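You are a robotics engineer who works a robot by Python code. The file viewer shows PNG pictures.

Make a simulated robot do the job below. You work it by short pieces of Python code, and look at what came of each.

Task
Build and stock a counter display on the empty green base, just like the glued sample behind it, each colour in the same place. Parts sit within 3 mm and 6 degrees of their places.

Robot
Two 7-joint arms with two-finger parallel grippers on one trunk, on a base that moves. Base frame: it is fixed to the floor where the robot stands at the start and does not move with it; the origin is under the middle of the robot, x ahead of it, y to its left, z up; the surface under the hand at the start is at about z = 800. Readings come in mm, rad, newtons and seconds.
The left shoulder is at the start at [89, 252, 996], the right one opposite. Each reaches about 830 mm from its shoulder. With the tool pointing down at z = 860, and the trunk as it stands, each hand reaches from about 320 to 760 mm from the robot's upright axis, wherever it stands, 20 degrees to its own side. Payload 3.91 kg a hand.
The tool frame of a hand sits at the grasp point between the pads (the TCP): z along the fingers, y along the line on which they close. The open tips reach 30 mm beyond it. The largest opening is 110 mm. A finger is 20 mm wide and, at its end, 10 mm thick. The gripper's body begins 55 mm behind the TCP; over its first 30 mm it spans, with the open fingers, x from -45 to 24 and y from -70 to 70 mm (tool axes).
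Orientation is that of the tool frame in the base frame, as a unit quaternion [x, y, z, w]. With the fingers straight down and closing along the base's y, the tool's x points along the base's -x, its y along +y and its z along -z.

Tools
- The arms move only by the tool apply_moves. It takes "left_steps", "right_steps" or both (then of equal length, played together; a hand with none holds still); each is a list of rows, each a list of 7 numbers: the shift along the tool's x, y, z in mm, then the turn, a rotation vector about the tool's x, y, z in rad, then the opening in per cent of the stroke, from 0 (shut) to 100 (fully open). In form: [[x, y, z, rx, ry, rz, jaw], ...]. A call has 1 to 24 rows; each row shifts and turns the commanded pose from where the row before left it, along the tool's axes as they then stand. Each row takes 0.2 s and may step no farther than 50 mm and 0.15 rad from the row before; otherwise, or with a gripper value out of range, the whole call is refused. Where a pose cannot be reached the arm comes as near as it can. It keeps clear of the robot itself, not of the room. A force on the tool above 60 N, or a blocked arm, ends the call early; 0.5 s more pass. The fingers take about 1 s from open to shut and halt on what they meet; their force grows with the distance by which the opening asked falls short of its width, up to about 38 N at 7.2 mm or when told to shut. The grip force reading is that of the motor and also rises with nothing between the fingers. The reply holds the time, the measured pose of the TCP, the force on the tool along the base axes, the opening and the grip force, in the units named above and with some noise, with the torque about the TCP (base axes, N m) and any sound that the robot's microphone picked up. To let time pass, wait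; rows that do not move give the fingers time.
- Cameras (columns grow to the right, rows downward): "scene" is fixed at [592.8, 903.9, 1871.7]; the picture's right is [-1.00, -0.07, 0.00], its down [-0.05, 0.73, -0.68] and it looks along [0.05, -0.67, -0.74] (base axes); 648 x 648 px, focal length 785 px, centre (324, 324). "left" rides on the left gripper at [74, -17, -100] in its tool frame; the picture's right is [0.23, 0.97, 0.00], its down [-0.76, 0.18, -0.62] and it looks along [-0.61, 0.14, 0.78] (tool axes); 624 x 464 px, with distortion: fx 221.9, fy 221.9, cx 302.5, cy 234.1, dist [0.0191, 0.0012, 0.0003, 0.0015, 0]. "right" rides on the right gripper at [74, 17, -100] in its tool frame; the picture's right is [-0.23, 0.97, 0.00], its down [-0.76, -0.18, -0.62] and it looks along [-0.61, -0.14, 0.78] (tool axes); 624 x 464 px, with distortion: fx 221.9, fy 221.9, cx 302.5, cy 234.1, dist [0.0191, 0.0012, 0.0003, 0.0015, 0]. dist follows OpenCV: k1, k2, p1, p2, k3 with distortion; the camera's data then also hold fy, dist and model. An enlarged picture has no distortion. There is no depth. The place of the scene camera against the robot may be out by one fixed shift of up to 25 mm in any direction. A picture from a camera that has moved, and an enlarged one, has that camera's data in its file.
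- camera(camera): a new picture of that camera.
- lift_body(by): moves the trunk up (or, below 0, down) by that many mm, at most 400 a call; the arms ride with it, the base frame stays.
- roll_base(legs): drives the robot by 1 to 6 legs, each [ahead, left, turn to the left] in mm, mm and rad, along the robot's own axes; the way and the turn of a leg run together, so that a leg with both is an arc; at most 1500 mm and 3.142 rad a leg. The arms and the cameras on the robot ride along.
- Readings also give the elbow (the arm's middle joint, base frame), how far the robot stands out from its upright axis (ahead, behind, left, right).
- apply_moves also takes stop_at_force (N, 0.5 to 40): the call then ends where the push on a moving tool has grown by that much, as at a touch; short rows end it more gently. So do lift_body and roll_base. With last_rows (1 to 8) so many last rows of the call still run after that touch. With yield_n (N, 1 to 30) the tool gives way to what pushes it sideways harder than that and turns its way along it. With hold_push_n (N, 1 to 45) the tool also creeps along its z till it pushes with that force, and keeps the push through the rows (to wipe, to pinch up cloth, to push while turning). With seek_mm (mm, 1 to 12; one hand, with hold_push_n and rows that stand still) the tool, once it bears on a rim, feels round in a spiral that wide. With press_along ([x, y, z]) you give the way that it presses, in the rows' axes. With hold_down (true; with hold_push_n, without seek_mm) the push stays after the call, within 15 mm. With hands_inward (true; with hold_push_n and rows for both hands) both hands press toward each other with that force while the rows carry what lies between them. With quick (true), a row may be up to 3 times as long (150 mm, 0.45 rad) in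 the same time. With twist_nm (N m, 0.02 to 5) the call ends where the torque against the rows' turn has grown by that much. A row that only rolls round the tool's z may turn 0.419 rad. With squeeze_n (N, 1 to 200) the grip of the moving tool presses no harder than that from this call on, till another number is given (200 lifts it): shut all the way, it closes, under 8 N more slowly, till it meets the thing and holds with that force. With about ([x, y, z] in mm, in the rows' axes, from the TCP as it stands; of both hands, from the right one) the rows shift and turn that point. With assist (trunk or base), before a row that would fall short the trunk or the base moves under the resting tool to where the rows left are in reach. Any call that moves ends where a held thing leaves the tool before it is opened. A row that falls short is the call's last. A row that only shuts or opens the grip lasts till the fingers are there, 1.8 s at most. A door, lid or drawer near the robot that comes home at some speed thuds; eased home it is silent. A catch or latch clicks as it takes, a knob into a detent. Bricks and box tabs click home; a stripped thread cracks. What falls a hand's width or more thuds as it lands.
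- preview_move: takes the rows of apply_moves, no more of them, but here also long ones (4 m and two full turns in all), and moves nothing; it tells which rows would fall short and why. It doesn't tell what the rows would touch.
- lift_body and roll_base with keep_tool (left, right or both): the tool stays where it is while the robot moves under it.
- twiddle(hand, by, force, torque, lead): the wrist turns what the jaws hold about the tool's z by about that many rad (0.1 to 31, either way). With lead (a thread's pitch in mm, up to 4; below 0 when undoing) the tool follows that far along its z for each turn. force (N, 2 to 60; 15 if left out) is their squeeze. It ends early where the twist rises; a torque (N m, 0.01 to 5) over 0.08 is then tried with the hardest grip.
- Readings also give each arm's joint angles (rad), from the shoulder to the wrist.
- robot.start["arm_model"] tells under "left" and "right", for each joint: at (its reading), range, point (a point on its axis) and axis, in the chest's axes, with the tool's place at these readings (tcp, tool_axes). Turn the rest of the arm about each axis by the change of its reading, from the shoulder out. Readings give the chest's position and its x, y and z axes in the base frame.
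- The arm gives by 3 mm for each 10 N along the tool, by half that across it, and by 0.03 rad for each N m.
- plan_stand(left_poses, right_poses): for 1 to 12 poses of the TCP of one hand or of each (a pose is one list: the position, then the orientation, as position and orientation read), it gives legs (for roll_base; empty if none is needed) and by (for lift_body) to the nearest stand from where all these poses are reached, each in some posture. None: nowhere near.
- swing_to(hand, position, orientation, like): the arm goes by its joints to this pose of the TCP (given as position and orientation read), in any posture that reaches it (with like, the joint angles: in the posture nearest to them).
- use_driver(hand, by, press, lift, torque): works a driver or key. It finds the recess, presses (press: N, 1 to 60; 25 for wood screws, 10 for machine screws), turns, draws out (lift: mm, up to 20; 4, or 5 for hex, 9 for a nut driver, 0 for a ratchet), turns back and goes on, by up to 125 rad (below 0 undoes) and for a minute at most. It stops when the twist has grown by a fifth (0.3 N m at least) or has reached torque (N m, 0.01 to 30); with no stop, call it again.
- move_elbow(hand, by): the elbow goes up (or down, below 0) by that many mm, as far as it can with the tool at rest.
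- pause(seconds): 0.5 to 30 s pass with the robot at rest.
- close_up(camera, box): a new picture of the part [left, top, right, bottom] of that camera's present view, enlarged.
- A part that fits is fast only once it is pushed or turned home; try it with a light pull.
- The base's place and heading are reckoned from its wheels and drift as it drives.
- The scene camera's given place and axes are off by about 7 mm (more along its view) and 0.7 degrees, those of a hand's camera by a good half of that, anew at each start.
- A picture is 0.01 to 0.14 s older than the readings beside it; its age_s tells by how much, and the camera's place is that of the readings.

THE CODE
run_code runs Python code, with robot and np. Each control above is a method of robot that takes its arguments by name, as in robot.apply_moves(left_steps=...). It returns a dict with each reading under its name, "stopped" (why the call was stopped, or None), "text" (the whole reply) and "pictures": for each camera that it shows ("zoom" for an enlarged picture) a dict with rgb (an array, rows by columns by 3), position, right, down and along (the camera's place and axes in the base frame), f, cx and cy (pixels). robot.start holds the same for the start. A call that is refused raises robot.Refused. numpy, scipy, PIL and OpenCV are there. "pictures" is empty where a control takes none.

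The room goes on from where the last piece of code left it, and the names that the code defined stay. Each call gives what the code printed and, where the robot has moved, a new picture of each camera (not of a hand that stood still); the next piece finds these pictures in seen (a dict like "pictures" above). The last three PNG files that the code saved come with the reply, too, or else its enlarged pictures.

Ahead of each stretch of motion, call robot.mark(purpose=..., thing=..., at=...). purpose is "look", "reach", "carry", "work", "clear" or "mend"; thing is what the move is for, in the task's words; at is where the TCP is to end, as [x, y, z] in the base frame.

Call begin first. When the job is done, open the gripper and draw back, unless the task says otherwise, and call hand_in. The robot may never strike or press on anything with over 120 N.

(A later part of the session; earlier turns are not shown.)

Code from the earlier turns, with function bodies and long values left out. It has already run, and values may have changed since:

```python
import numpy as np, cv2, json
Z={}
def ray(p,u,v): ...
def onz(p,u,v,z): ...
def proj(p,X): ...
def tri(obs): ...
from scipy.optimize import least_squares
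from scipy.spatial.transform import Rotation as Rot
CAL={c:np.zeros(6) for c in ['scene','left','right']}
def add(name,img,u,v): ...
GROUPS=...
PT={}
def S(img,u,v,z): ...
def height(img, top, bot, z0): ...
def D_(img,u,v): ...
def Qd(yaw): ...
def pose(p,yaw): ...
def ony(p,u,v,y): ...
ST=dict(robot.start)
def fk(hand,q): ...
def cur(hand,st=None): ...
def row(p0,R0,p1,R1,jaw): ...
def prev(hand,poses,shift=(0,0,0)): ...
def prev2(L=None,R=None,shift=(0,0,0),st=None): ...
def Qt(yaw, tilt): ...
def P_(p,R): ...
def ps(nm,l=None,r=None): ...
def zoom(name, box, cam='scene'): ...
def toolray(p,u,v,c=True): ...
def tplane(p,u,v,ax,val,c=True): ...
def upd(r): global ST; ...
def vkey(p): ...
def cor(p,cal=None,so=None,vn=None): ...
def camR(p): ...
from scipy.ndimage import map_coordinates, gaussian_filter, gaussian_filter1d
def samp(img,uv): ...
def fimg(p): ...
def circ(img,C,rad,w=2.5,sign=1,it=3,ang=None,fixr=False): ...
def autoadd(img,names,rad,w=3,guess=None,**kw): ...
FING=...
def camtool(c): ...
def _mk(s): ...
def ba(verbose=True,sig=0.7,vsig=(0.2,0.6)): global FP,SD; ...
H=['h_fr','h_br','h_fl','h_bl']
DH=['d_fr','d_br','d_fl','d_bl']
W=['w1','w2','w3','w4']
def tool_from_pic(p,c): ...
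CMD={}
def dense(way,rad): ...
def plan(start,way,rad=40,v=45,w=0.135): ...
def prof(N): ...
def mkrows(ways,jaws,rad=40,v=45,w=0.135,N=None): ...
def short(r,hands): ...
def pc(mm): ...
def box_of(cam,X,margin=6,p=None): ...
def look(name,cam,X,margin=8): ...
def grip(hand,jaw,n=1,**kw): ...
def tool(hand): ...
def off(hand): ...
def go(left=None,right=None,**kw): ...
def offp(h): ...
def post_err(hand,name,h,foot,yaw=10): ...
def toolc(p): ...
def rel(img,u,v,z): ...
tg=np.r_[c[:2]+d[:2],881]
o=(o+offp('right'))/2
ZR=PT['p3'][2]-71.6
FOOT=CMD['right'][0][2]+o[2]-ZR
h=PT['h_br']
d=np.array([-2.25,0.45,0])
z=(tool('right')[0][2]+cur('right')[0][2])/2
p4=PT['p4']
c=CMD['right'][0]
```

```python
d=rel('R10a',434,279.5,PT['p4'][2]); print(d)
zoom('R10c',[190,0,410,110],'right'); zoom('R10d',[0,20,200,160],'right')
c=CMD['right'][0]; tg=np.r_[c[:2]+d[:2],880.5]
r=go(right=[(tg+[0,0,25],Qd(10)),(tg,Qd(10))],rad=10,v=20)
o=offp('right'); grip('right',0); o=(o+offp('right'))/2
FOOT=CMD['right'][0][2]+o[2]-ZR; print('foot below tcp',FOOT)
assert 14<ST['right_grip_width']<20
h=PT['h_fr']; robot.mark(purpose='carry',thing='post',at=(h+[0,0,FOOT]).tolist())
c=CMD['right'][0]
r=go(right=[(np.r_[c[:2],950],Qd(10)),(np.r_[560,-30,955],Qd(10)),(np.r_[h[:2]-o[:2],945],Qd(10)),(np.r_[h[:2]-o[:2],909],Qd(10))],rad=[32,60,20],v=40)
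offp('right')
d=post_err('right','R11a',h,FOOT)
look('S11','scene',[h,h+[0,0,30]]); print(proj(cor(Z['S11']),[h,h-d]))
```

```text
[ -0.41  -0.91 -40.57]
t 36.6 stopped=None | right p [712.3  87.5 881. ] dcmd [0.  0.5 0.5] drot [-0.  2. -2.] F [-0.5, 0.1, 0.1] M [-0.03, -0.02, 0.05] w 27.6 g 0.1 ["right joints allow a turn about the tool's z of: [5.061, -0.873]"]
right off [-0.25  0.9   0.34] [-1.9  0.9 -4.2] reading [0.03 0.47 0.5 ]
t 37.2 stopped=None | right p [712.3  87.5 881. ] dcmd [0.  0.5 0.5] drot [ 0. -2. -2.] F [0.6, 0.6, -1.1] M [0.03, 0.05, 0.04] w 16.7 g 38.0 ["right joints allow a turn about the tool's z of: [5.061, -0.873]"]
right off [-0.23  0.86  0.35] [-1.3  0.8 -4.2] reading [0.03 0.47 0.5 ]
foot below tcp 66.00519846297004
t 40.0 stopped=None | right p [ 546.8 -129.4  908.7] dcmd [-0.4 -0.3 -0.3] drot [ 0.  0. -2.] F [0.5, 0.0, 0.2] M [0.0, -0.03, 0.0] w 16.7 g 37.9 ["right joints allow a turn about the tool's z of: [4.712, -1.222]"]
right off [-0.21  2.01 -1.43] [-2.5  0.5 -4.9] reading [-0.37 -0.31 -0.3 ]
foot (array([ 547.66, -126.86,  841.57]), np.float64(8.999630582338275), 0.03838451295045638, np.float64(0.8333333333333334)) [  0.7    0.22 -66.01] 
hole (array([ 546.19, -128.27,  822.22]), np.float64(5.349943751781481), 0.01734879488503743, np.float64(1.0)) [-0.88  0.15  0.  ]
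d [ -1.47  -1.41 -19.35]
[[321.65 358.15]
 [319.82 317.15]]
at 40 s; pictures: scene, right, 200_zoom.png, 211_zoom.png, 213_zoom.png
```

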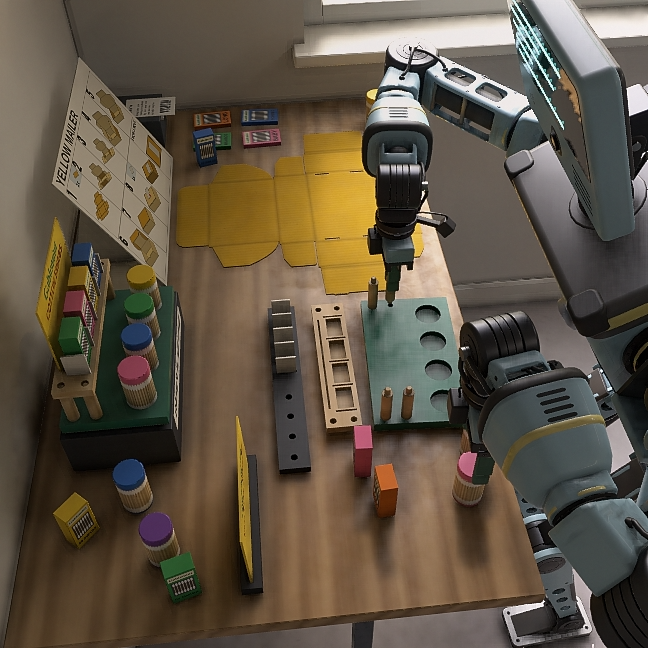

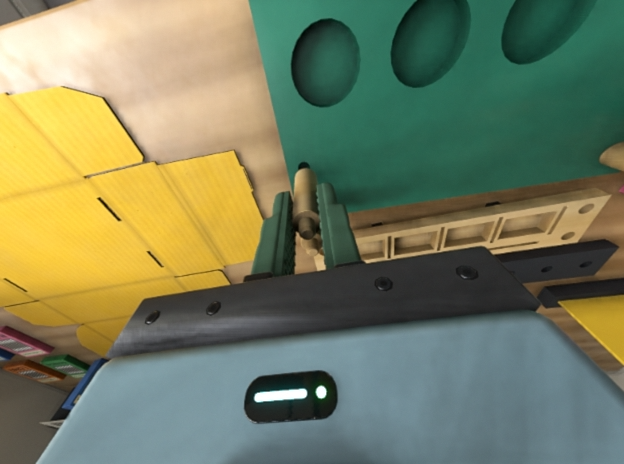

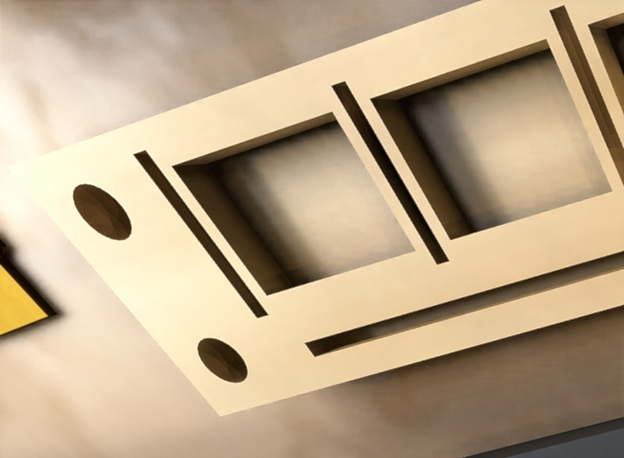

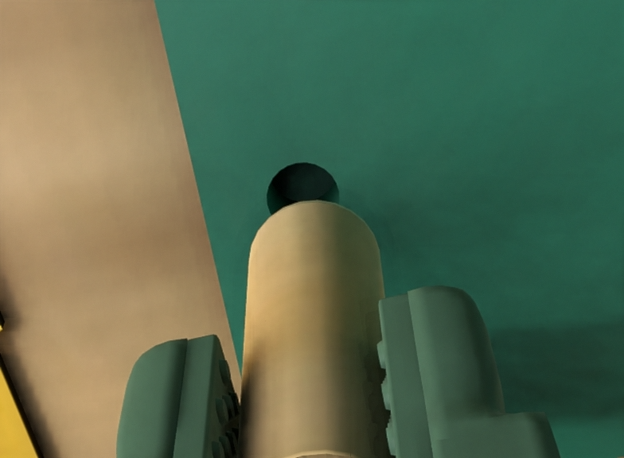

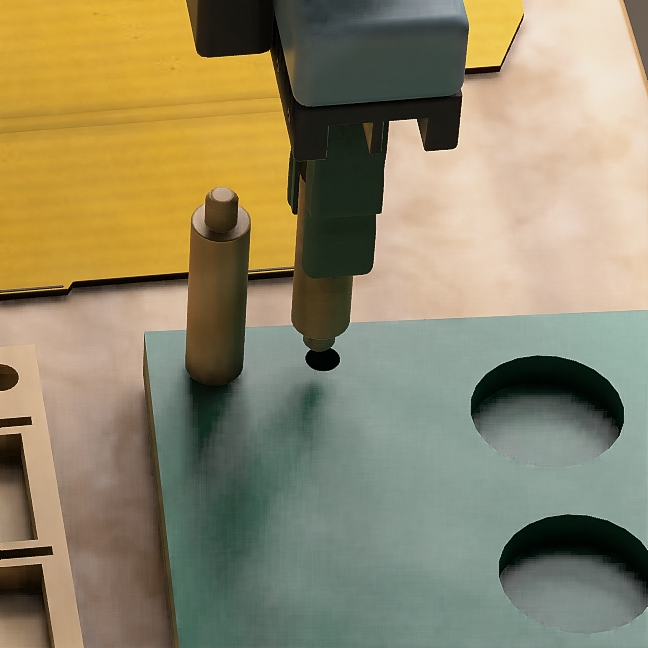

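```python
c=CMD['right'][0].copy(); d=np.array([-1.3,-1.35,0])
r=go(right=[(c+d+[0,0,-5],Qd(10)),(c+d+[0,0,-23.5],Qd(10))],rad=2,v=5,stop_at_force=6)
offp('right');z=(tool('right')[0][2]+cur('right')[0][2])/2; print('seat gap',z-FOOT-h[2])
assert abs(z-FOOT-h[2])<1.8
robot.mark(purpose='clear',thing='post',at=[h[0],h[1],950])
grip('right',pc(28))
def frame(names):
    P=np.array([PT[n] for n in names]); O=P.mean(0); ey=P[2]+P[3]-P[0]-P[1]; return O,np.degrees(np.arctan2(ey[1],ey[0]))-90
DO,DY=frame(DH); BO,BY=frame(H); print(DO,DY,BO,BY)
robot.mark(purpose='reach',thing='deck',at=[DO[0],DO[1],837])
c=CMD['right'][0]
way=[(np.r_[c[:2],950],Qd(10)),(np.r_[DO[:2]-[0,1],965],Qd(-65)),(np.r_[DO[:2]-[0,1],895],Qd(DY-90))]
print(prev2(None,way+[(np.r_[DO[:2],837],Qd(DY-90)),(np.r_[DO[:2],940],Qd(DY-90)),(np.r_[BO[:2],940],Qd(BY-90)),(np.r_[BO[:2],905],Qd(BY-90))]))
r=go(right=way,jr=lambda p,s: pc(28) if s<0.8 else pc(72),rad=[25,40],v=42,w=0.145)
offp('right')
```

```text
t 42.1 stopped=stopped in row 7 (right hand): the force on the tool changed by as much as was asked; the commanded pose now lies on the row's line, as far along as the tool got | right p [ 545.7 -130.9  887.4] dcmd [-0.2 -0.5  1.9] drot [ 0. -2. -2.] F [-0.5, -0.6, -0.1] M [0.01, -0.05, 0.01] w 16.7 g 37.8 ["right joints allow a turn about the tool's z of: [4.712, -1.222]", "stopped in row 7 (right hand): the force on the tool changed by as much as was asked; the commanded pose now lies on the row's line, as far along as the tool got"]
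right off [-0.52  0.35  0.07] [-1.7  0.6 -4.8] reading [-0.17 -0.46  0.21]
seat gap -0.8928391954184463
t 42.7 stopped=None | right p [ 545.3 -130.9  888.2] dcmd [-0.6 -0.5  1. ] drot [ 0. -2. -2.] F [-0.4, 0.2, -0.1] M [-0.01, -0.03, 0.01] w 27.6 g 0.1 ["right joints allow a turn about the tool's z of: [4.712, -1.222]"]
[639.81  15.47 826.31] 10.127777758941534 [548.5   -2.54 822.22] 7.088762946292789
every row is in reach
t 46.0 stopped=None | right p [639.7  16.4 894.1] dcmd [-0.1  1.9 -0.9] drot [-3. -3.  3.] F [-0.3, -0.1, -0.3] M [0.02, -0.06, 0.02] w 71.7 g 0.1 ["right joints allow a turn about the tool's z of: [3.491, -2.793]"]
right off [-0.42  2.58 -2.08] [-3.1 -3.5  0.5] reading [-0.11  1.93 -0.9 ]
at 46 s; pictures: scene, right
```

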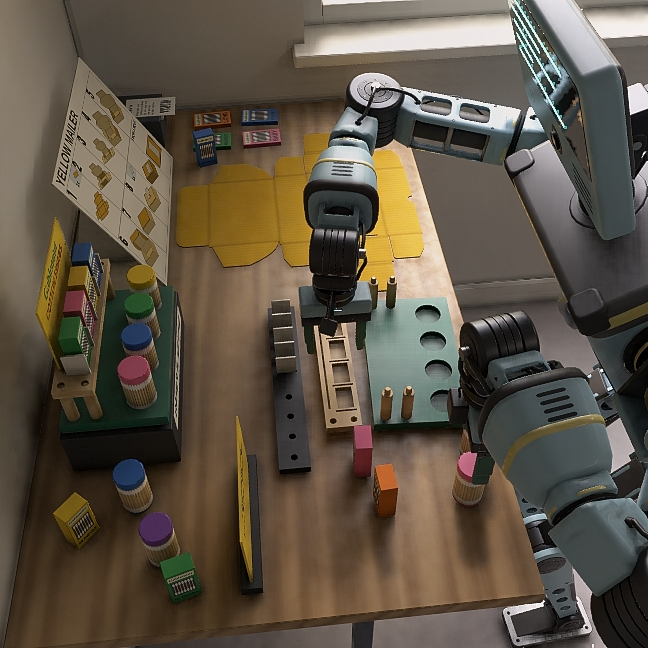

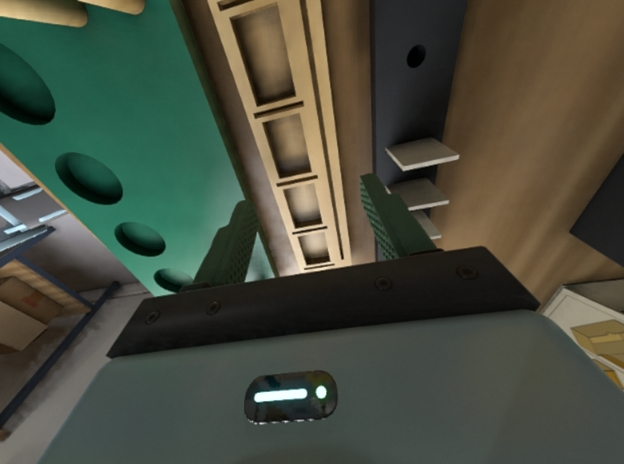

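```python
zoom('R12a',[190,0,350,119],'right');zoom('R12b',[225,85,355,182],'right');zoom('R12c',[255,170,385,267],'right')
```

```text
at 46 s; pictures: 226_zoom.png, 227_zoom.png, 228_zoom.png
```

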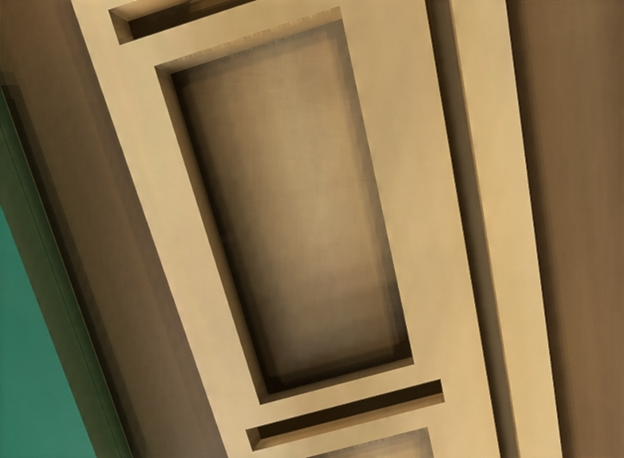

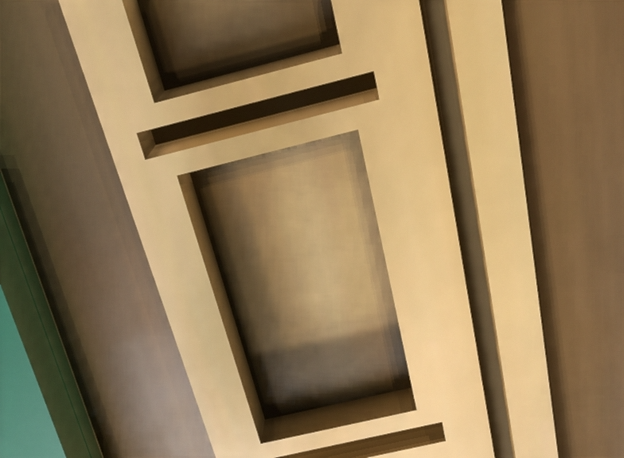

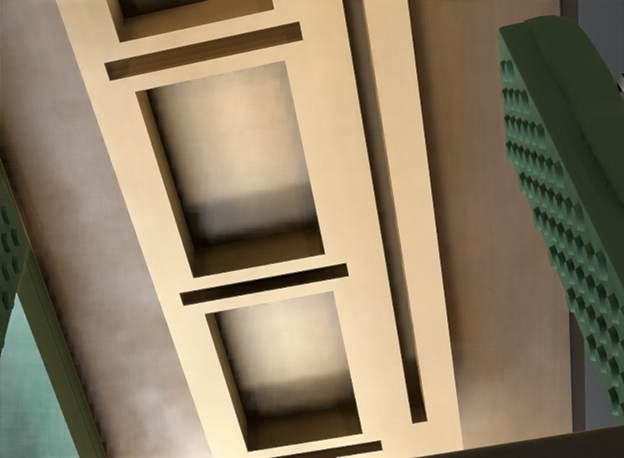

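```python
look('S12a','scene',[PT['h_br']+[0,0,40],PT['h_fr']+[0,0,75]]);look('S12b','scene',[PT['h_bl'],PT['h_fl']+[0,0,75],PT['d_bl']]);zoom('R12d',[365,125,480,210],'right')
print(proj(cor(Z['S12a']),[PT[n]+[0,0,71.8] for n in H[:2]]),proj(cor(Z['S12b']),[PT[n]+[0,0,71.8] for n in H[2:]]))
```

```text
[[382.05 287.78]
 [267.88 292.71]] [[551.64 229.53]
 [421.93 235.35]]
at 46 s; pictures: 230_zoom.png, 232_zoom.png, 233_zoom.png
```

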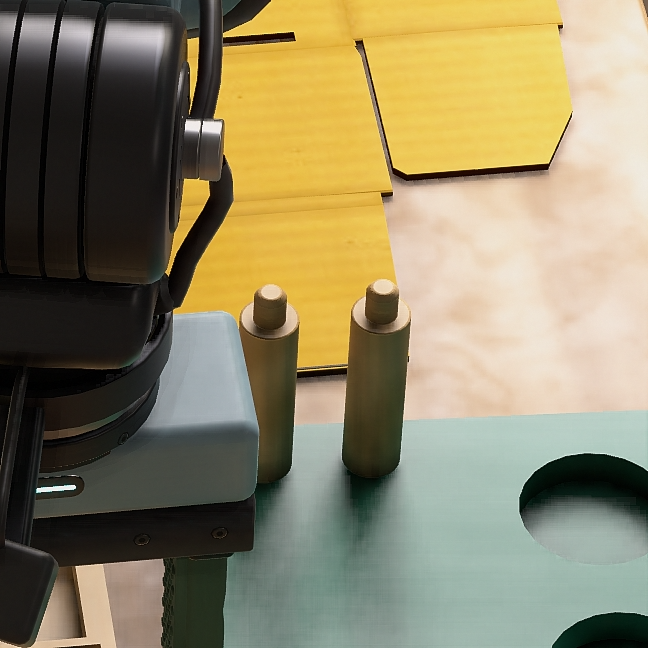

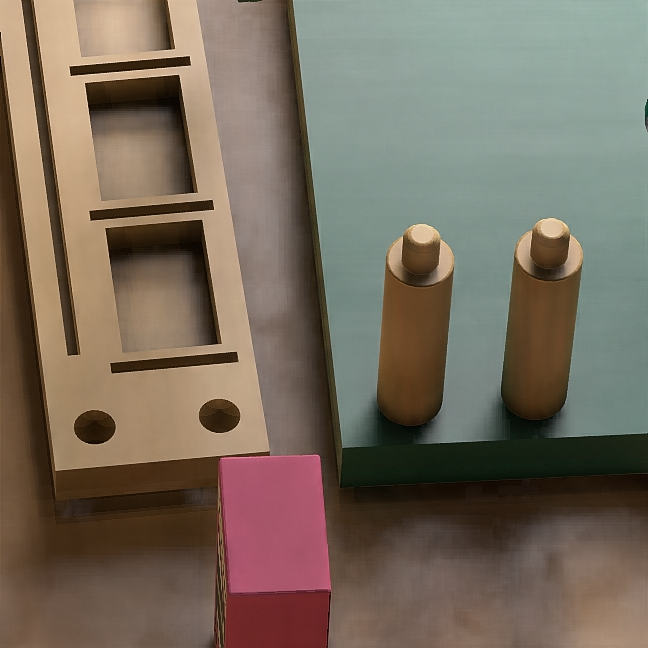

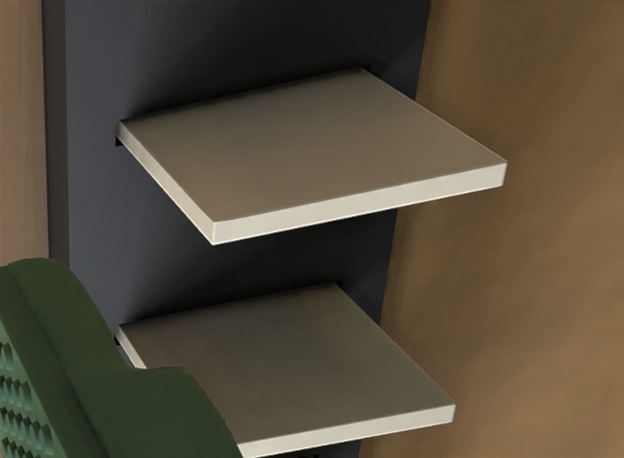

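```python
new={
's4_fp':[('R12b',137,133),('rack1',578,587)],'s4_bp':[('R12b',374,72),('rack1',457,598)],'s4_bm':[('R12b',379,100),('rack1',455,589)],'s4_fm':[('R12b',145,159),('rack1',576,578)],
's3_fp':[('R12c',105,64),('rack1',555,445),('R10d',563,6)],'s3_bp':[('R12c',299,22),('rack1',437,456)],'s3_bm':[('R12c',302,40),('rack1',436,447)],'s3_fm':[('R12c',109,81),('rack1',554,437),('R10d',550,10)],
's2_fp':[('R12c',180,294),('rack1',533,311),('R10d',345,82)],'s2_bp':[('R12c',346,263),('rack1',419,321),('R10d',449,261),('R8c',464,205)],'s2_bm':[('R12c',348,276),('rack1',418,313),('R10d',437,264),('R8c',447,209)],'s2_fm':[('R12c',183,306),('rack1',532,303),('R10d',332,85)],
's5_fp':[('R12a',108,10),('rack2',524,270)],'s5_fm':[('R12a',120,44),('rack2',523,261)],
'k4_fp':[('R12a',155,66),('rack2',509,254)],'k4_bp':[('R12a',341,6),('rack2',420,262),('R8b',287,257)],'k4_bm':[('R12a',414,364),('rack2',405,151),('R8b',18,338)],'k4_fm':[('R12a',260,404),('rack2',492,142)],
'k3_fp':[('R12b',178,176)],'k3_bp':[('R12b',359,130)],'k3_bm':[('R12b',416,409)],'k3_fm':[('R12b',261,443)],
'hs_fm':[('R12c',413,423),('rack1',377,204),('R10d',305,343),('R8c',276,314)],'hs_bm':[('R12c',426,421),('rack1',366,205),('R10d',314,356),('R8c',293,333)],
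'hs_fp':[('rack2',382,264),('R8b',305,352),('L2c',274,159)],'hs_bp':[('rack2',371,265),('R8b',311,378),('L2c',275,188)],
}
for n,l in new.items():
    for o_ in l: add(n,*o_)
    GROUPS[1].append(n)
autoadd('R10d',['d_fr','d_br'],5.65)
ba(False,vsig=(0.6,1.0))
DO,DY=frame(DH); BO,BY=frame(H); print(DO,DY,BO,BY)
def Rz(a): return Rot.from_euler('z',a,degrees=True)
for n in list(new)+DH: print(n,Rz(-DY).apply(PT[n]-DO)[:2])
print([Rz(-BY).apply(PT[n]-BO)[:2].round(2).tolist() for n in H+W])
tc=toolc(Z['R12b']); print(tc[0],(tc[1]*Qd(DY-90).inv()).as_rotvec()*1e3)
```

```text
R10d d_fr d [ 0.12 -0.77] dia 11.13 rms 0.04 inl 1.00 
R10d d_br d [ 0.14 -0.88] dia 11.10 rms 0.05 inl 1.00 
cost 97.0 n 514 fp [ 9.81  0.82 30.  ] stands {0: [0.7, -0.5, -2.4], 1: [0.0, 0.0, 0.0]}
scene [ 14.9  -13.49  16.84  -0.77 -11.27   8.27] +- [1.99 1.61 1.8  1.09 1.52 1.52]
left [-2.04 -0.84  1.28 -3.87  4.11  2.56] +- [0.24 0.63 0.9  1.49 1.31 1.33]
right [-2.96  0.48 -3.03 -3.23  4.66 -0.64] +- [0.25 0.62 0.89 1.41 1.34 1.38]
view noise rms [0.47 0.46 0.36 0.39 0.44 0.68]
worst [('dc_fl', 'L1b', [-1.2, 0.5]), ('finger', 'L2a', [0.2, -1.1]), ('b_br', 'L0a', [-0.6, -0.9]), ('b_br', 'R0a', [-0.4, 0.9]), ('b_fr', 'R0a', [-0.3, 1.0]), ('b_br', 'L1a', [0.9, -0.1]), ('p4', 'L1b', [-0.8, 0.4]), ('p3', 'R1c', [0.6, 0.7])]
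[639.75  15.07 825.89] 10.055043334899182 [548.37  -2.89 821.79] 7.037573680998179
s4_fp [-24.45  54.82]
s4_bp [10.33 54.75]
s4_bm [10.34 51.28]
s4_fm [-24.45  51.4 ]
s3_fp [-24.4    1.63]
s3_bp [10.32  1.85]
s3_bm [10.24 -1.53]
s3_fm [-24.51  -1.47]
s2_fp [-24.29 -51.17]
s2_bp [ 10.4  -51.02]
s2_bm [ 10.28 -54.39]
s2_fm [-24.47 -54.35]
s5_fp [-24.47 107.67]
s5_fm [-24.41 104.23]
k4_fp [-20.57 101.1 ]
k4_bp [  6.65 101.07]
k4_bm [ 6.5  58.06]
k4_fm [-20.66  58.03]
k3_fp [-20.56  48.18]
k3_bp [ 6.71 48.18]
k3_bm [6.54 5.26]
k3_fm [-20.59   5.18]
hs_fm [  18.18 -100.02]
hs_bm [ 21.56 -99.98]
hs_fp [ 18.19 100.49]
hs_bp [ 21.57 100.52]
d_fr [ -16.93 -124.84]
d_br [  16.93 -124.81]
d_fl [-16.91 124.78]
d_bl [ 16.91 124.87]
[[-16.98, -124.87], [16.98, -124.88], [-16.96, 124.92], [16.96, 124.83], [-82.94, -98.91], [-82.96, -32.98], [-82.97, 32.91], [-82.93, 98.85]]
[639.58  17.26 893.6 ] [-3.45 -3.72  2.91]
at 46 s; pictures: none, as the robot has not moved
```

```python
c=CMD['right'][0]; d=DO-tc[0]; Rg=Rot.from_rotvec([0.003,0.003,-0.002])*Qd(DY-90)
tg=np.r_[c[:2]+d[:2],839.5]
r=go(right=[(tg+[0,0,35],Rg),(tg,Rg)],rad=10,v=22)
o=offp('right'); grip('right',0); o=(o+offp('right'))/2
assert 54<ST['right_grip_width']<60
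zoom('R13a',[150,0,400,186],'right');zoom('R13b',[215,130,405,271],'right')
look('S13','scene',[PT['d_bl'],PT['d_fl'],PT['s4_fp']])
for n in ('d_bl','d_fl'): o_=circ('S13',PT[n],5.6); print(n,o_[0]-PT[n],o_[1:])
```

```text
t 47.2 stopped=None | right p [638.3  14.2 838.9] dcmd [-1.7  1.9 -0.6] drot [-0.  0.  3.] F [0.8, 0.0, 0.3] M [0.0, 0.02, 0.01] w 71.7 g 0.1 ["right joints allow a turn about the tool's z of: [3.142, -2.793]"]
right off [-1.17  1.33 -0.3 ] [-1.6 -1.2  0.6] reading [-1.69  1.93 -0.6 ]
t 48.2 stopped=None | right p [638.4  14.1 838.9] dcmd [-1.6  1.8 -0.6] drot [-0.  0.  1.] F [0.4, -0.8, -0.2] M [0.01, -0.03, 0.01] w 57.6 g 38.2 ["right joints allow a turn about the tool's z of: [3.142, -2.793]"]
right off [-1.02  1.26 -0.32] [-1.4 -1.7  0.5] reading [-1.59  1.83 -0.6 ]
d_bl [-1.27 -0.15  0.  ] (np.float64(5.621123640238809), 0.04865718717736881, np.float64(1.0))
d_fl [-1.36 -0.11  0.  ] (np.float64(5.612732353848851), 0.04984711794903695, np.float64(1.0))
at 48 s; pictures: scene, right, 239_zoom.png, 240_zoom.png, 242_zoom.png
```

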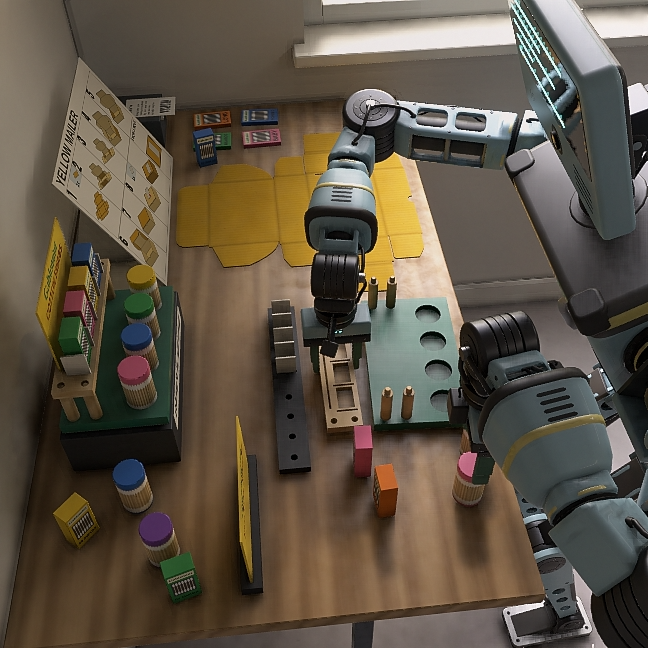

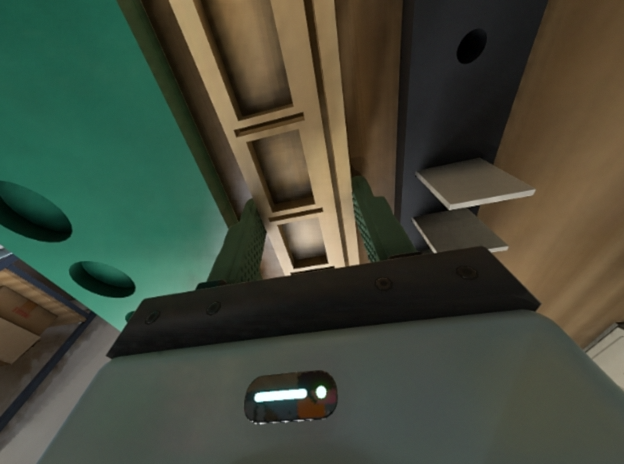

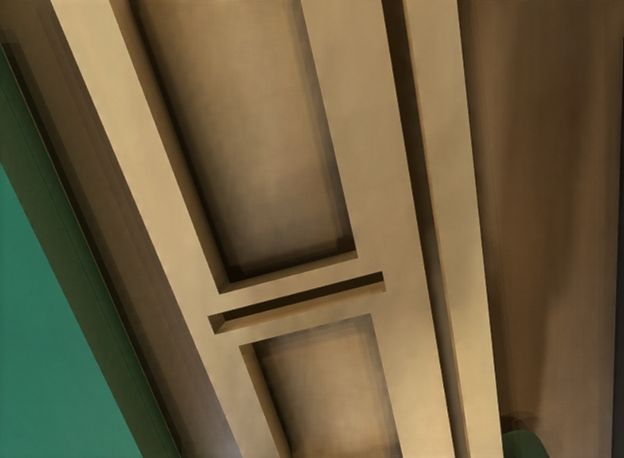

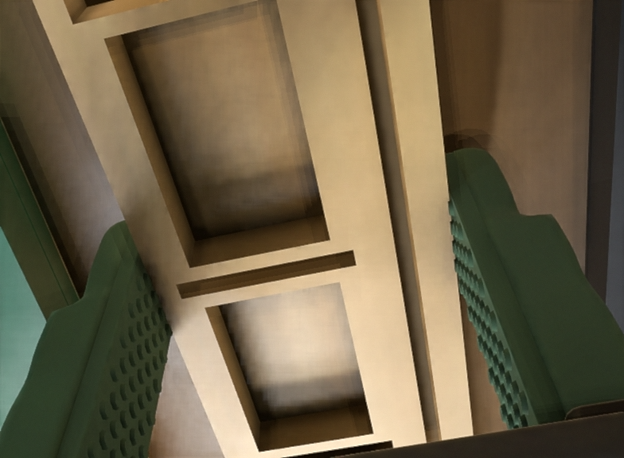

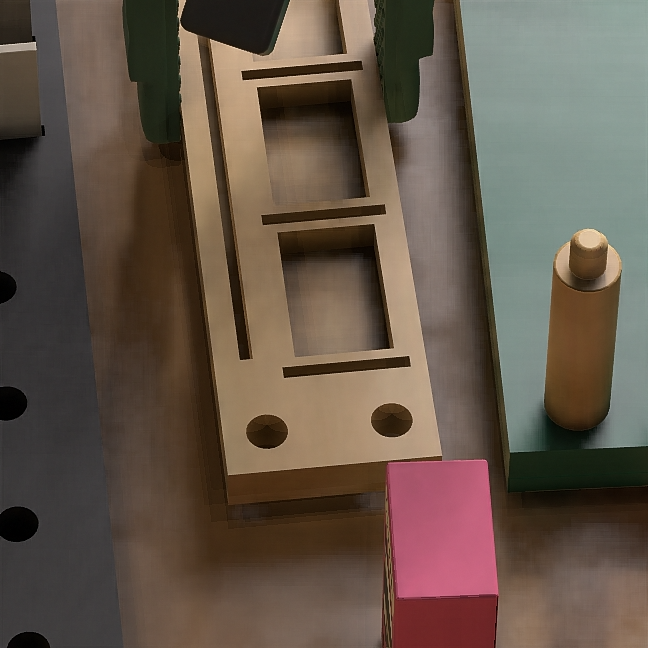

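```python
robot.mark(purpose='carry',thing='deck',at=[BO[0],BO[1],911])
c=CMD['right'][0]; dof=c[:2]-(DO[:2]+[-1.3,-0.13]); Rp=Rz(BY-DY)*Rg
t2=BO[:2]+dof
r=go(right=[(np.r_[c[:2],945],Rg),(np.r_[t2,945],Rp),(np.r_[t2,927],Rp)],rad=[30,12],v=25)
o=offp('right')
zoom('R14a',[150,0,400,186],'right');zoom('R14b',[215,130,405,271],'right')
look('S14','scene',[PT['h_bl']+[0,0,90],PT['h_fl']+[0,0,90],PT['h_fl']+[0,-60,90],PT['h_fl']+[0,0,50]])
look('L14','left',[PT['h_bl']+[0,0,90],PT['h_fl']+[0,0,90],PT['h_fl']+[0,0,50],PT['h_bl']+[0,0,50]],15)
look('S14b','scene',[PT['h_br']+[0,0,90],PT['h_fr']+[0,0,90]])
```

```text
t 50.6 stopped=None | right p [549.2  -5.6 927.3] dcmd [-0.7 -0.   0.3] drot [1. 2. 1.] F [-0.6, -0.1, -1.5] M [-0.02, 0.0, -0.02] w 57.6 g 38.1 ["right joints allow a turn about the tool's z of: [2.967, -2.967]"]
right off [0.19 0.69 0.18] [-2.6  0.1  1.1] reading [-0.7  -0.05  0.3 ]
at 51 s; pictures: scene, right, 250_zoom.png, 252_zoom.png, 254_zoom.png
```

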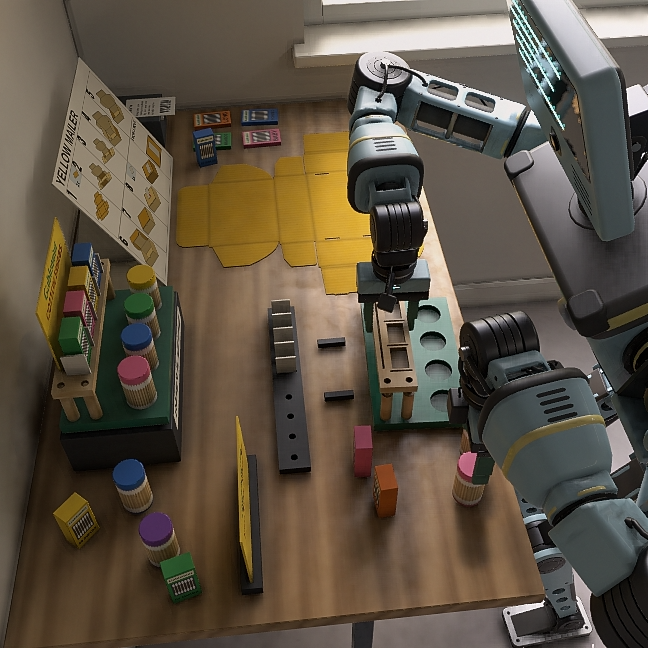

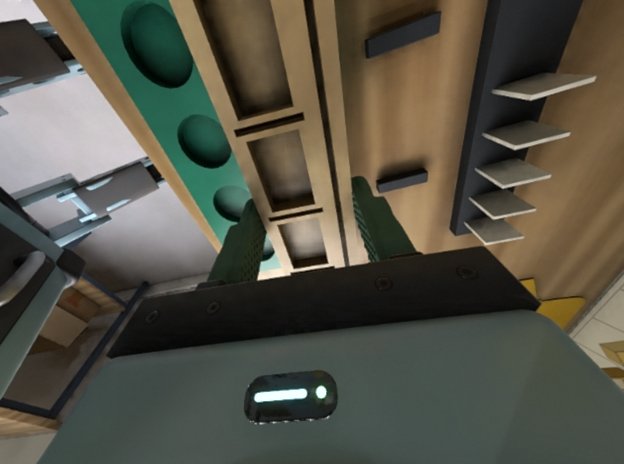

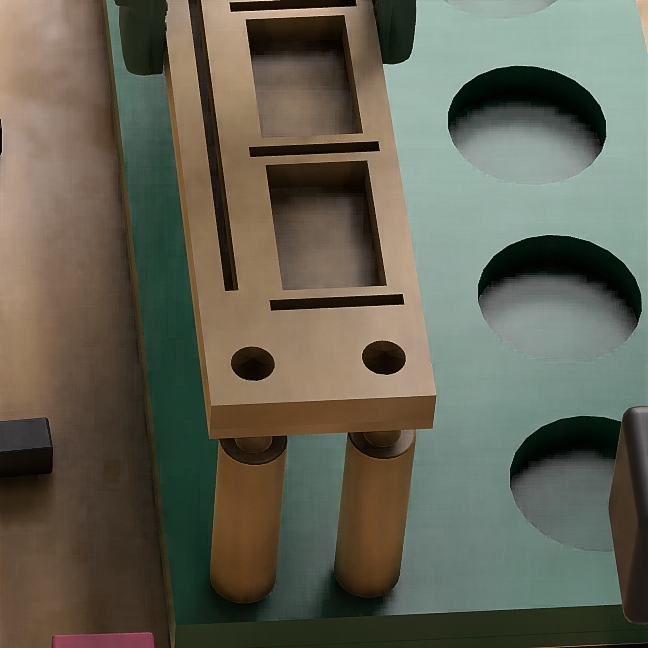

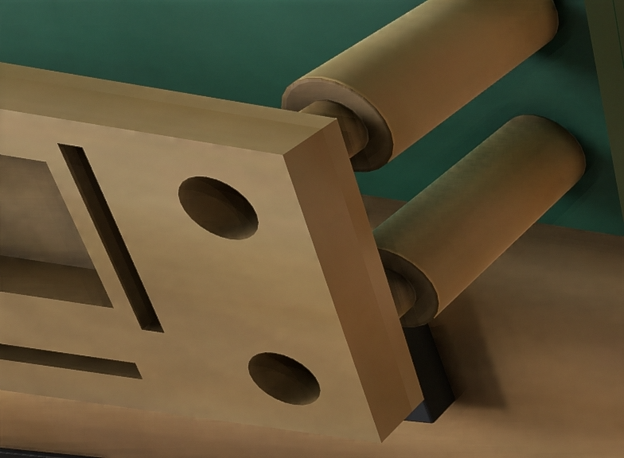

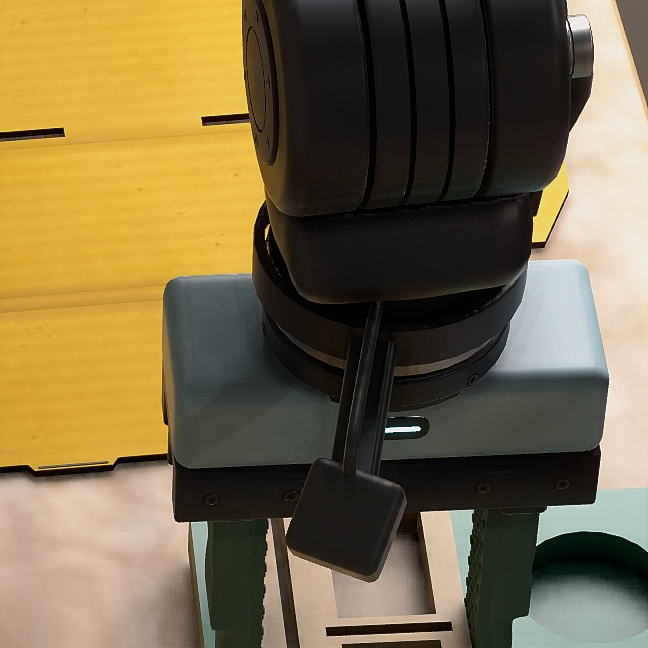

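```python
zd=914.0
for n,uv in (('h_bl',(252.5,363.5)),('h_fl',(384,357.5))):
    o_=circ('S14',onz(cor(Z['S14']),*uv,zd),5.6); print('scene',n,(o_[0]-PT[n])[:2],o_[1:])
for n,uv in (('h_bl',(284,378)),('h_fl',(218,208))):
    o_=circ('L14',onz(cor(Z['L14']),*uv,zd),5.6); print('left',n,(o_[0]-PT[n])[:2],o_[1:])
o_=circ('L14',PT['h_fl']+[0,0,62.7],9,w=3,sign=0,ang=np.linspace(90,220,50),fixr=True); print('shoulder fl in L14',o_[0]-PT['h_fl'],o_[1:])
o_=circ('L14',PT['h_bl'],9,w=3,sign=-1,ang=np.linspace(80,200,50),fixr=True); print('foot bl in L14',o_[0]-PT['h_bl'],o_[1:])
for n in ('h_bl','h_fl'):
    o_=circ('S14',PT[n]+[0,0,62.7],9,w=2,sign=0,ang=np.linspace(20,160,50),fixr=True); print('scene shoulder',n,(o_[0]-PT[n])[:2],o_[1:])
def line(img,A,B,w=2.0,sign=0,n=40,nrm=None):
    """edge between 3D points A,B searched along nrm (default horizontal normal); returns the offsets at A and B"""
    p=cor(Z[img]); I=fimg(Z[img]); A=np.array(A,float);B=np.array(B,float)
    if nrm is None: nrm=np.cross(B-A,[0,0,1])
    nrm=np.array(nrm,float); nrm/=np.linalg.norm(nrm)
    t=np.linspace(0,1,n); s=np.linspace(-w,w,81)
    P=A+(B-A)*t[:,None,None]+nrm*s[None,:,None]; uv=proj(p,P.reshape(-1,3)).reshape(n,len(s),2)
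    ok=(uv[...,0].min(1)>1)&(uv[...,0].max(1)<I.shape[1]-2)&(uv[...,1].min(1)>1)&(uv[...,1].max(1)<I.shape[0]-2)
    if ok.sum()<8: return None
    G=np.gradient(gaussian_filter1d(samp(I,uv),1.5,axis=1),axis=1); g=G.sum(-1)*sign if sign else np.linalg.norm(G,axis=-1)
    j=g[:,2:-2].argmax(1)+2; a=np.arange(n); gm=g[a,j]; den=g[a,j-1]-2*gm+g[a,j+1]
    e=s[j]+np.clip(0.5*(g[a,j-1]-g[a,j+1])/np.minimum(den,-1e-9),-1,1)*(s[1]-s[0])
    so=least_squares(lambda x:(x[0]+(x[1]-x[0])*t-e)[ok],[np.median(e[ok])]*2,loss='cauchy',f_scale=0.1)
    return so.x, float(np.mean(np.abs(so.fun)<0.2))
def Bw(x,y,z): return np.r_[(Rz(BY).apply([x,y,0])+BO)[:2],z]
print('slot edge front',line('S14',Bw(18.2,0,zd),Bw(18.2,98,zd),sign=-1),'back',line('S14',Bw(21.6,0,zd),Bw(21.6,98,zd),sign=1),'front edge',line('S14',Bw(-29,20,zd),Bw(-29,135,zd)))
for im in ('R14a','R14b'): print(im,line(im,Bw(18.2,-50,zd),Bw(18.2,98,zd),sign=-1),line(im,Bw(29,20,zd),Bw(29,98,zd),sign=0))
```

```text
scene h_bl [ 1.65 -0.4 ] (np.float64(5.600049706842793), 0.06353042552845324, np.float64(1.0))
scene h_fl [ 1.68 -0.47] (np.float64(5.59933723573658), 0.060176006492883495, np.float64(1.0))
left h_bl [0.14 0.09] (np.float64(5.583310833172701), 0.03553267336306987, np.float64(1.0))
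left h_fl [0.32 0.05] (np.float64(5.58235998207471), 0.02891392332207023, np.float64(1.0))
shoulder fl in L14 [-1.04  1.17 62.7 ] (np.float64(9.000373813757871), 0.20789669772470262, np.float64(0.78))
foot bl in L14 [-0.06  0.91  0.  ] (np.float64(9.000149320335316), 0.19473133870647696, np.float64(0.76))
scene shoulder h_bl [0.11 0.72] (np.float64(8.999603359200908), 0.057679621729623036, np.float64(1.0))
scene shoulder h_fl [0.19 0.68] (np.float64(9.000053963335969), 0.07667924199683433, np.float64(0.72))
slot edge front (array([1.54, 1.57]), 1.0) back (array([1.67, 1.66]), 1.0) front edge (array([1.69, 1.66]), 0.975)
R14a (array([1.66, 1.46]), 1.0) (array([1.47, 1.36]), 1.0)
R14b (array([1.65, 1.45]), 1.0) (array([1.45, 1.38]), 1.0)
at 51 s; pictures: none, as the robot has not moved
```

```python
c=CMD['right'][0].copy(); d=np.array([-1.3,0.6,0])
r=go(right=[(c+d+[0,0,-3.5],Rp),(c+d+[0,0,-19],Rp)],rad=1.5,v=4,stop_at_force=7)
offp('right');z=(tool('right')[0][2]+cur('right')[0][2])/2; print('deck top',z-13.2,'expected',BO[2]+62.3+14)
look('S15','scene',[PT['h_bl']+[0,0,90],PT['h_fl']+[0,0,90],PT['h_fl']+[0,-60,90],PT['h_fl']+[0,0,50]])
look('L15','left',[PT['h_bl']+[0,0,90],PT['h_fl']+[0,0,90],PT['h_fl']+[0,0,50],PT['h_bl']+[0,0,50]],15)
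zoom('L15b',[0,100,200,250],'left')
```

```text
t 52.3 stopped=None | right p [548.6  -4.9 911.4] dcmd [-0.   0.1  3.4] drot [ 1. -1.  1.] F [-0.5, 0.6, 6.9] M [-0.06, 0.04, 0.01] w 57.6 g 38.2 ["right joints allow a turn about the tool's z of: [3.142, -2.967]"]
right off [1.48 0.45 2.56] [-1.1 -0.8 -0.1] reading [-0.    0.05  3.4 ]
deck top 897.7807262909953 expected 898.0915900528347
at 52 s; pictures: scene, right, 261_zoom.png, 263_zoom.png, 264_zoom.png
```

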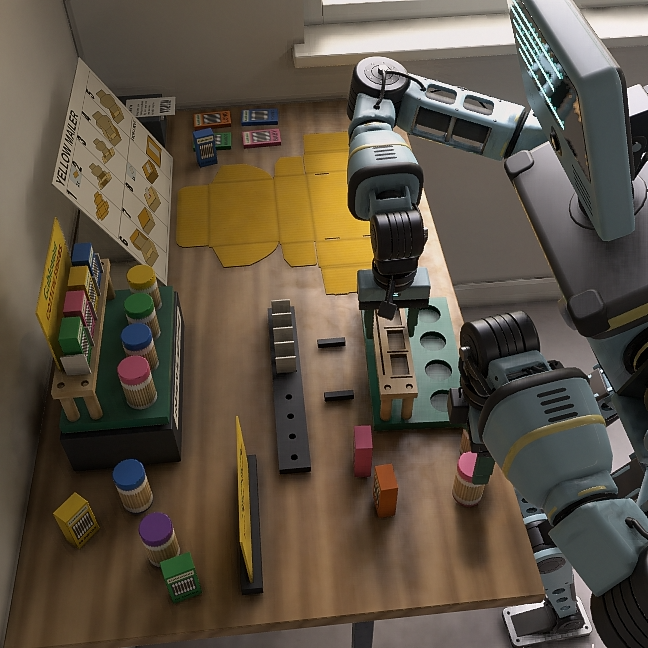

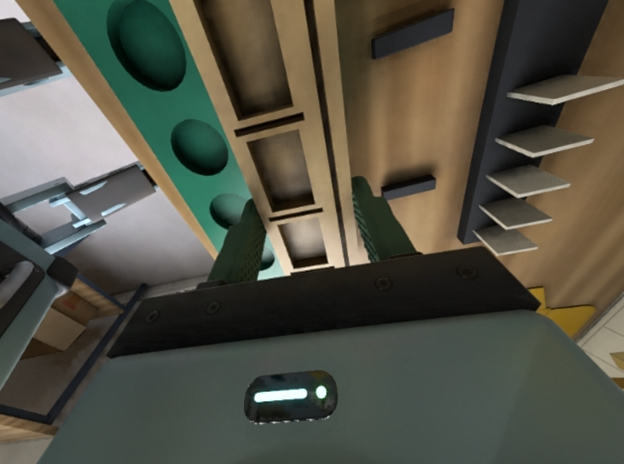

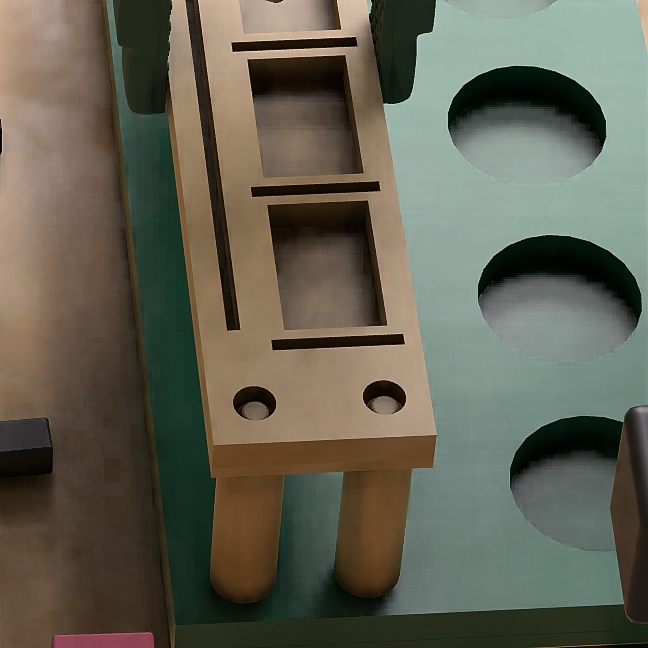

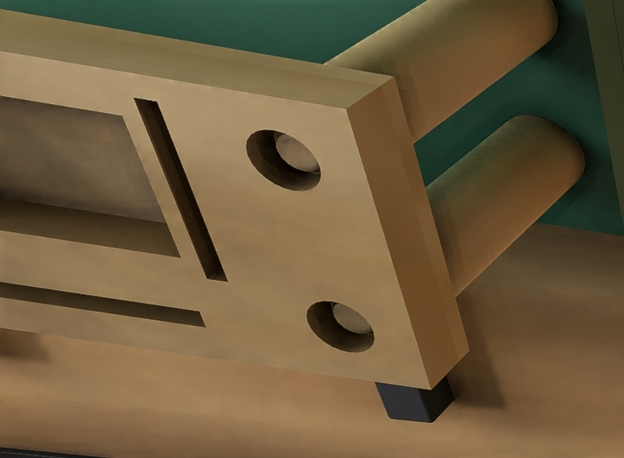

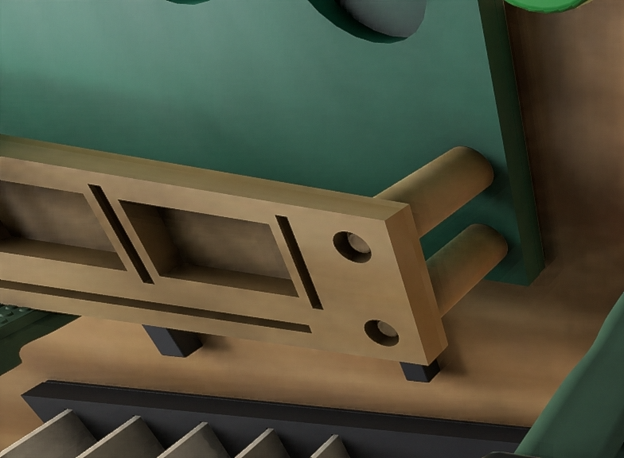

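```python
for n,l in {'v5_fp':[('R12d',213,222),('R10b',486,182),('rack1',238,426),('R10a',153,177)],'v5_bp':[('R12d',507,162),('R10b',543,317),('rack1',121,436),('R10a',215,321)],
 'v5_bm':[('R12d',503,185),('R10b',533,318),('rack1',121,428),('R10a',202,323)],'v5_fm':[('R12d',213,245),('R10b',474,184),('rack1',238,418),('R10a',138,180)]}.items():
    for o_ in l: add(n,*o_)
GROUPS.append(['v5_fp','v5_bp','v5_bm','v5_fm'])
ba(['v5_fp','v5_bp','v5_bm','v5_fm'],vsig=(0.6,1.0))
DO,DY=frame(DH); BO,BY=frame(H); print(BO,BY)
ZV=PT['v5_fp'][2]; DV=[]
for q in [[(95,91),(204,82),(205,89),(96,98)],[(101,171),(212,162),(213,169),(102,178)],[(108,254),(220,244),(221,252),(108,261)],[(114,339),(229,330),(229,338),(114,347)],[(121,428),(238,418),(238,426),(121,436)]]:
    P=np.array([S('rack1',*uv,ZV) for uv in q]); DV.append(P.mean(0))
print(np.array(DV)); print(np.linalg.norm(PT['v5_fp']-PT['v5_bp']),np.linalg.norm(PT['v5_fp']-PT['v5_fm']),np.linalg.norm(PT['v5_bp']-PT['v5_bm']))
robot.mark(purpose='clear',thing='deck',at=[BO[0],BO[1],950])
grip('right',pc(72))
v=DV[4]; robot.mark(purpose='reach',thing='divider',at=[v[0],v[1],ZV+5])
c=CMD['right'][0]
way=[(np.r_[c[:2],965],Rp),(np.r_[v[:2]-[0,1],965],Qd(-5)),(np.r_[v[:2]-[0,1],895],Qd(10.2))]
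r=go(right=way,jr=lambda p,s: pc(72) if s<0.9 else pc(14),rad=[22,40],v=42,w=0.145)
offp('right')
zoom('R16a',[240,135,370,232],'right')
look('S16a','scene',[PT['h_br']+[0,0,90],PT['h_fr']+[0,0,90],PT['h_fr']+[0,60,90],PT['h_fr']+[0,0,0]])
look('S16b','scene',[PT['h_bl']+[0,0,90],PT['h_fl']+[0,0,90],PT['h_fl']+[0,-60,90],PT['h_fl']+[0,0,50]])
```

```text
cost 102.3 n 550 fp [ 9.81  0.82 29.99] stands {0: [0.7, -0.5, -2.4], 1: [0.0, 0.0, 0.0]}
scene [ 14.8  -13.34  16.96  -0.66 -11.18   8.21] +- [1.9  1.54 1.77 1.04 1.46 1.47]
left [-2.03 -0.82  1.28 -3.77  4.06  2.56] +- [0.24 0.63 0.9  1.47 1.31 1.33]
right [-2.94  0.54 -3.02 -2.9   4.52 -0.69] +- [0.25 0.61 0.89 1.17 1.31 1.36]
view noise rms [0.47 0.47 0.36 0.38 0.43 0.68]
worst [('dc_fl', 'L1b', [-1.2, 0.5]), ('finger', 'L2a', [0.2, -1.1]), ('b_br', 'L0a', [-0.6, -0.9]), ('b_br', 'R0a', [-0.4, 0.9]), ('b_fr', 'R0a', [-0.3, 0.9]), ('b_br', 'L1a', [0.9, -0.1]), ('p4', 'L1b', [-0.8, 0.4]), ('p3', 'R1c', [0.6, 0.7])]
v5_fp [705.3   33.51 852.82] [0.45 0.37 1.15]
v5_bp [738.73  39.32 852.84] [0.49 0.38 1.14]
v5_bm [739.16  36.55 852.86] [0.49 0.38 1.14]
v5_fm [705.8   30.56 852.84] [0.45 0.37 1.14]
[548.34  -2.89 821.81] 7.036258955452851
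[[745.88 -98.82 852.82]
 [739.99 -65.42 852.82]
 [734.09 -31.99 852.82]
 [728.26   1.53 852.82]
 [722.29  34.95 852.82]]
33.925269071400756 2.9887388432370865 2.800499088383182
t 53.3 stopped=None | right p [548.6  -4.9 911.4] dcmd [-0.   0.1  3.4] drot [-2. -1.  1.] F [0.2, -0.4, 0.6] M [0.0, 0.02, 0.01] w 71.7 g 0.0 ["right joints allow a turn about the tool's z of: [3.142, -2.967]"]
t 56.8 stopped=None | right p [724.2  35.1 894.8] dcmd [ 1.9  1.1 -0.2] drot [-2. -2.  4.] F [0.3, -0.2, -0.3] M [0.0, 0.0, -0.01] w 14.3 g 0.1 ["right joints allow a turn about the tool's z of: [5.061, -0.873]"]
right off [ 0.93  1.51 -0.19] [-2.1 -2.6  3.6] reading [ 1.91  1.15 -0.2 ]
at 57 s; pictures: scene, right, 270_zoom.png, 272_zoom.png, 274_zoom.png
```

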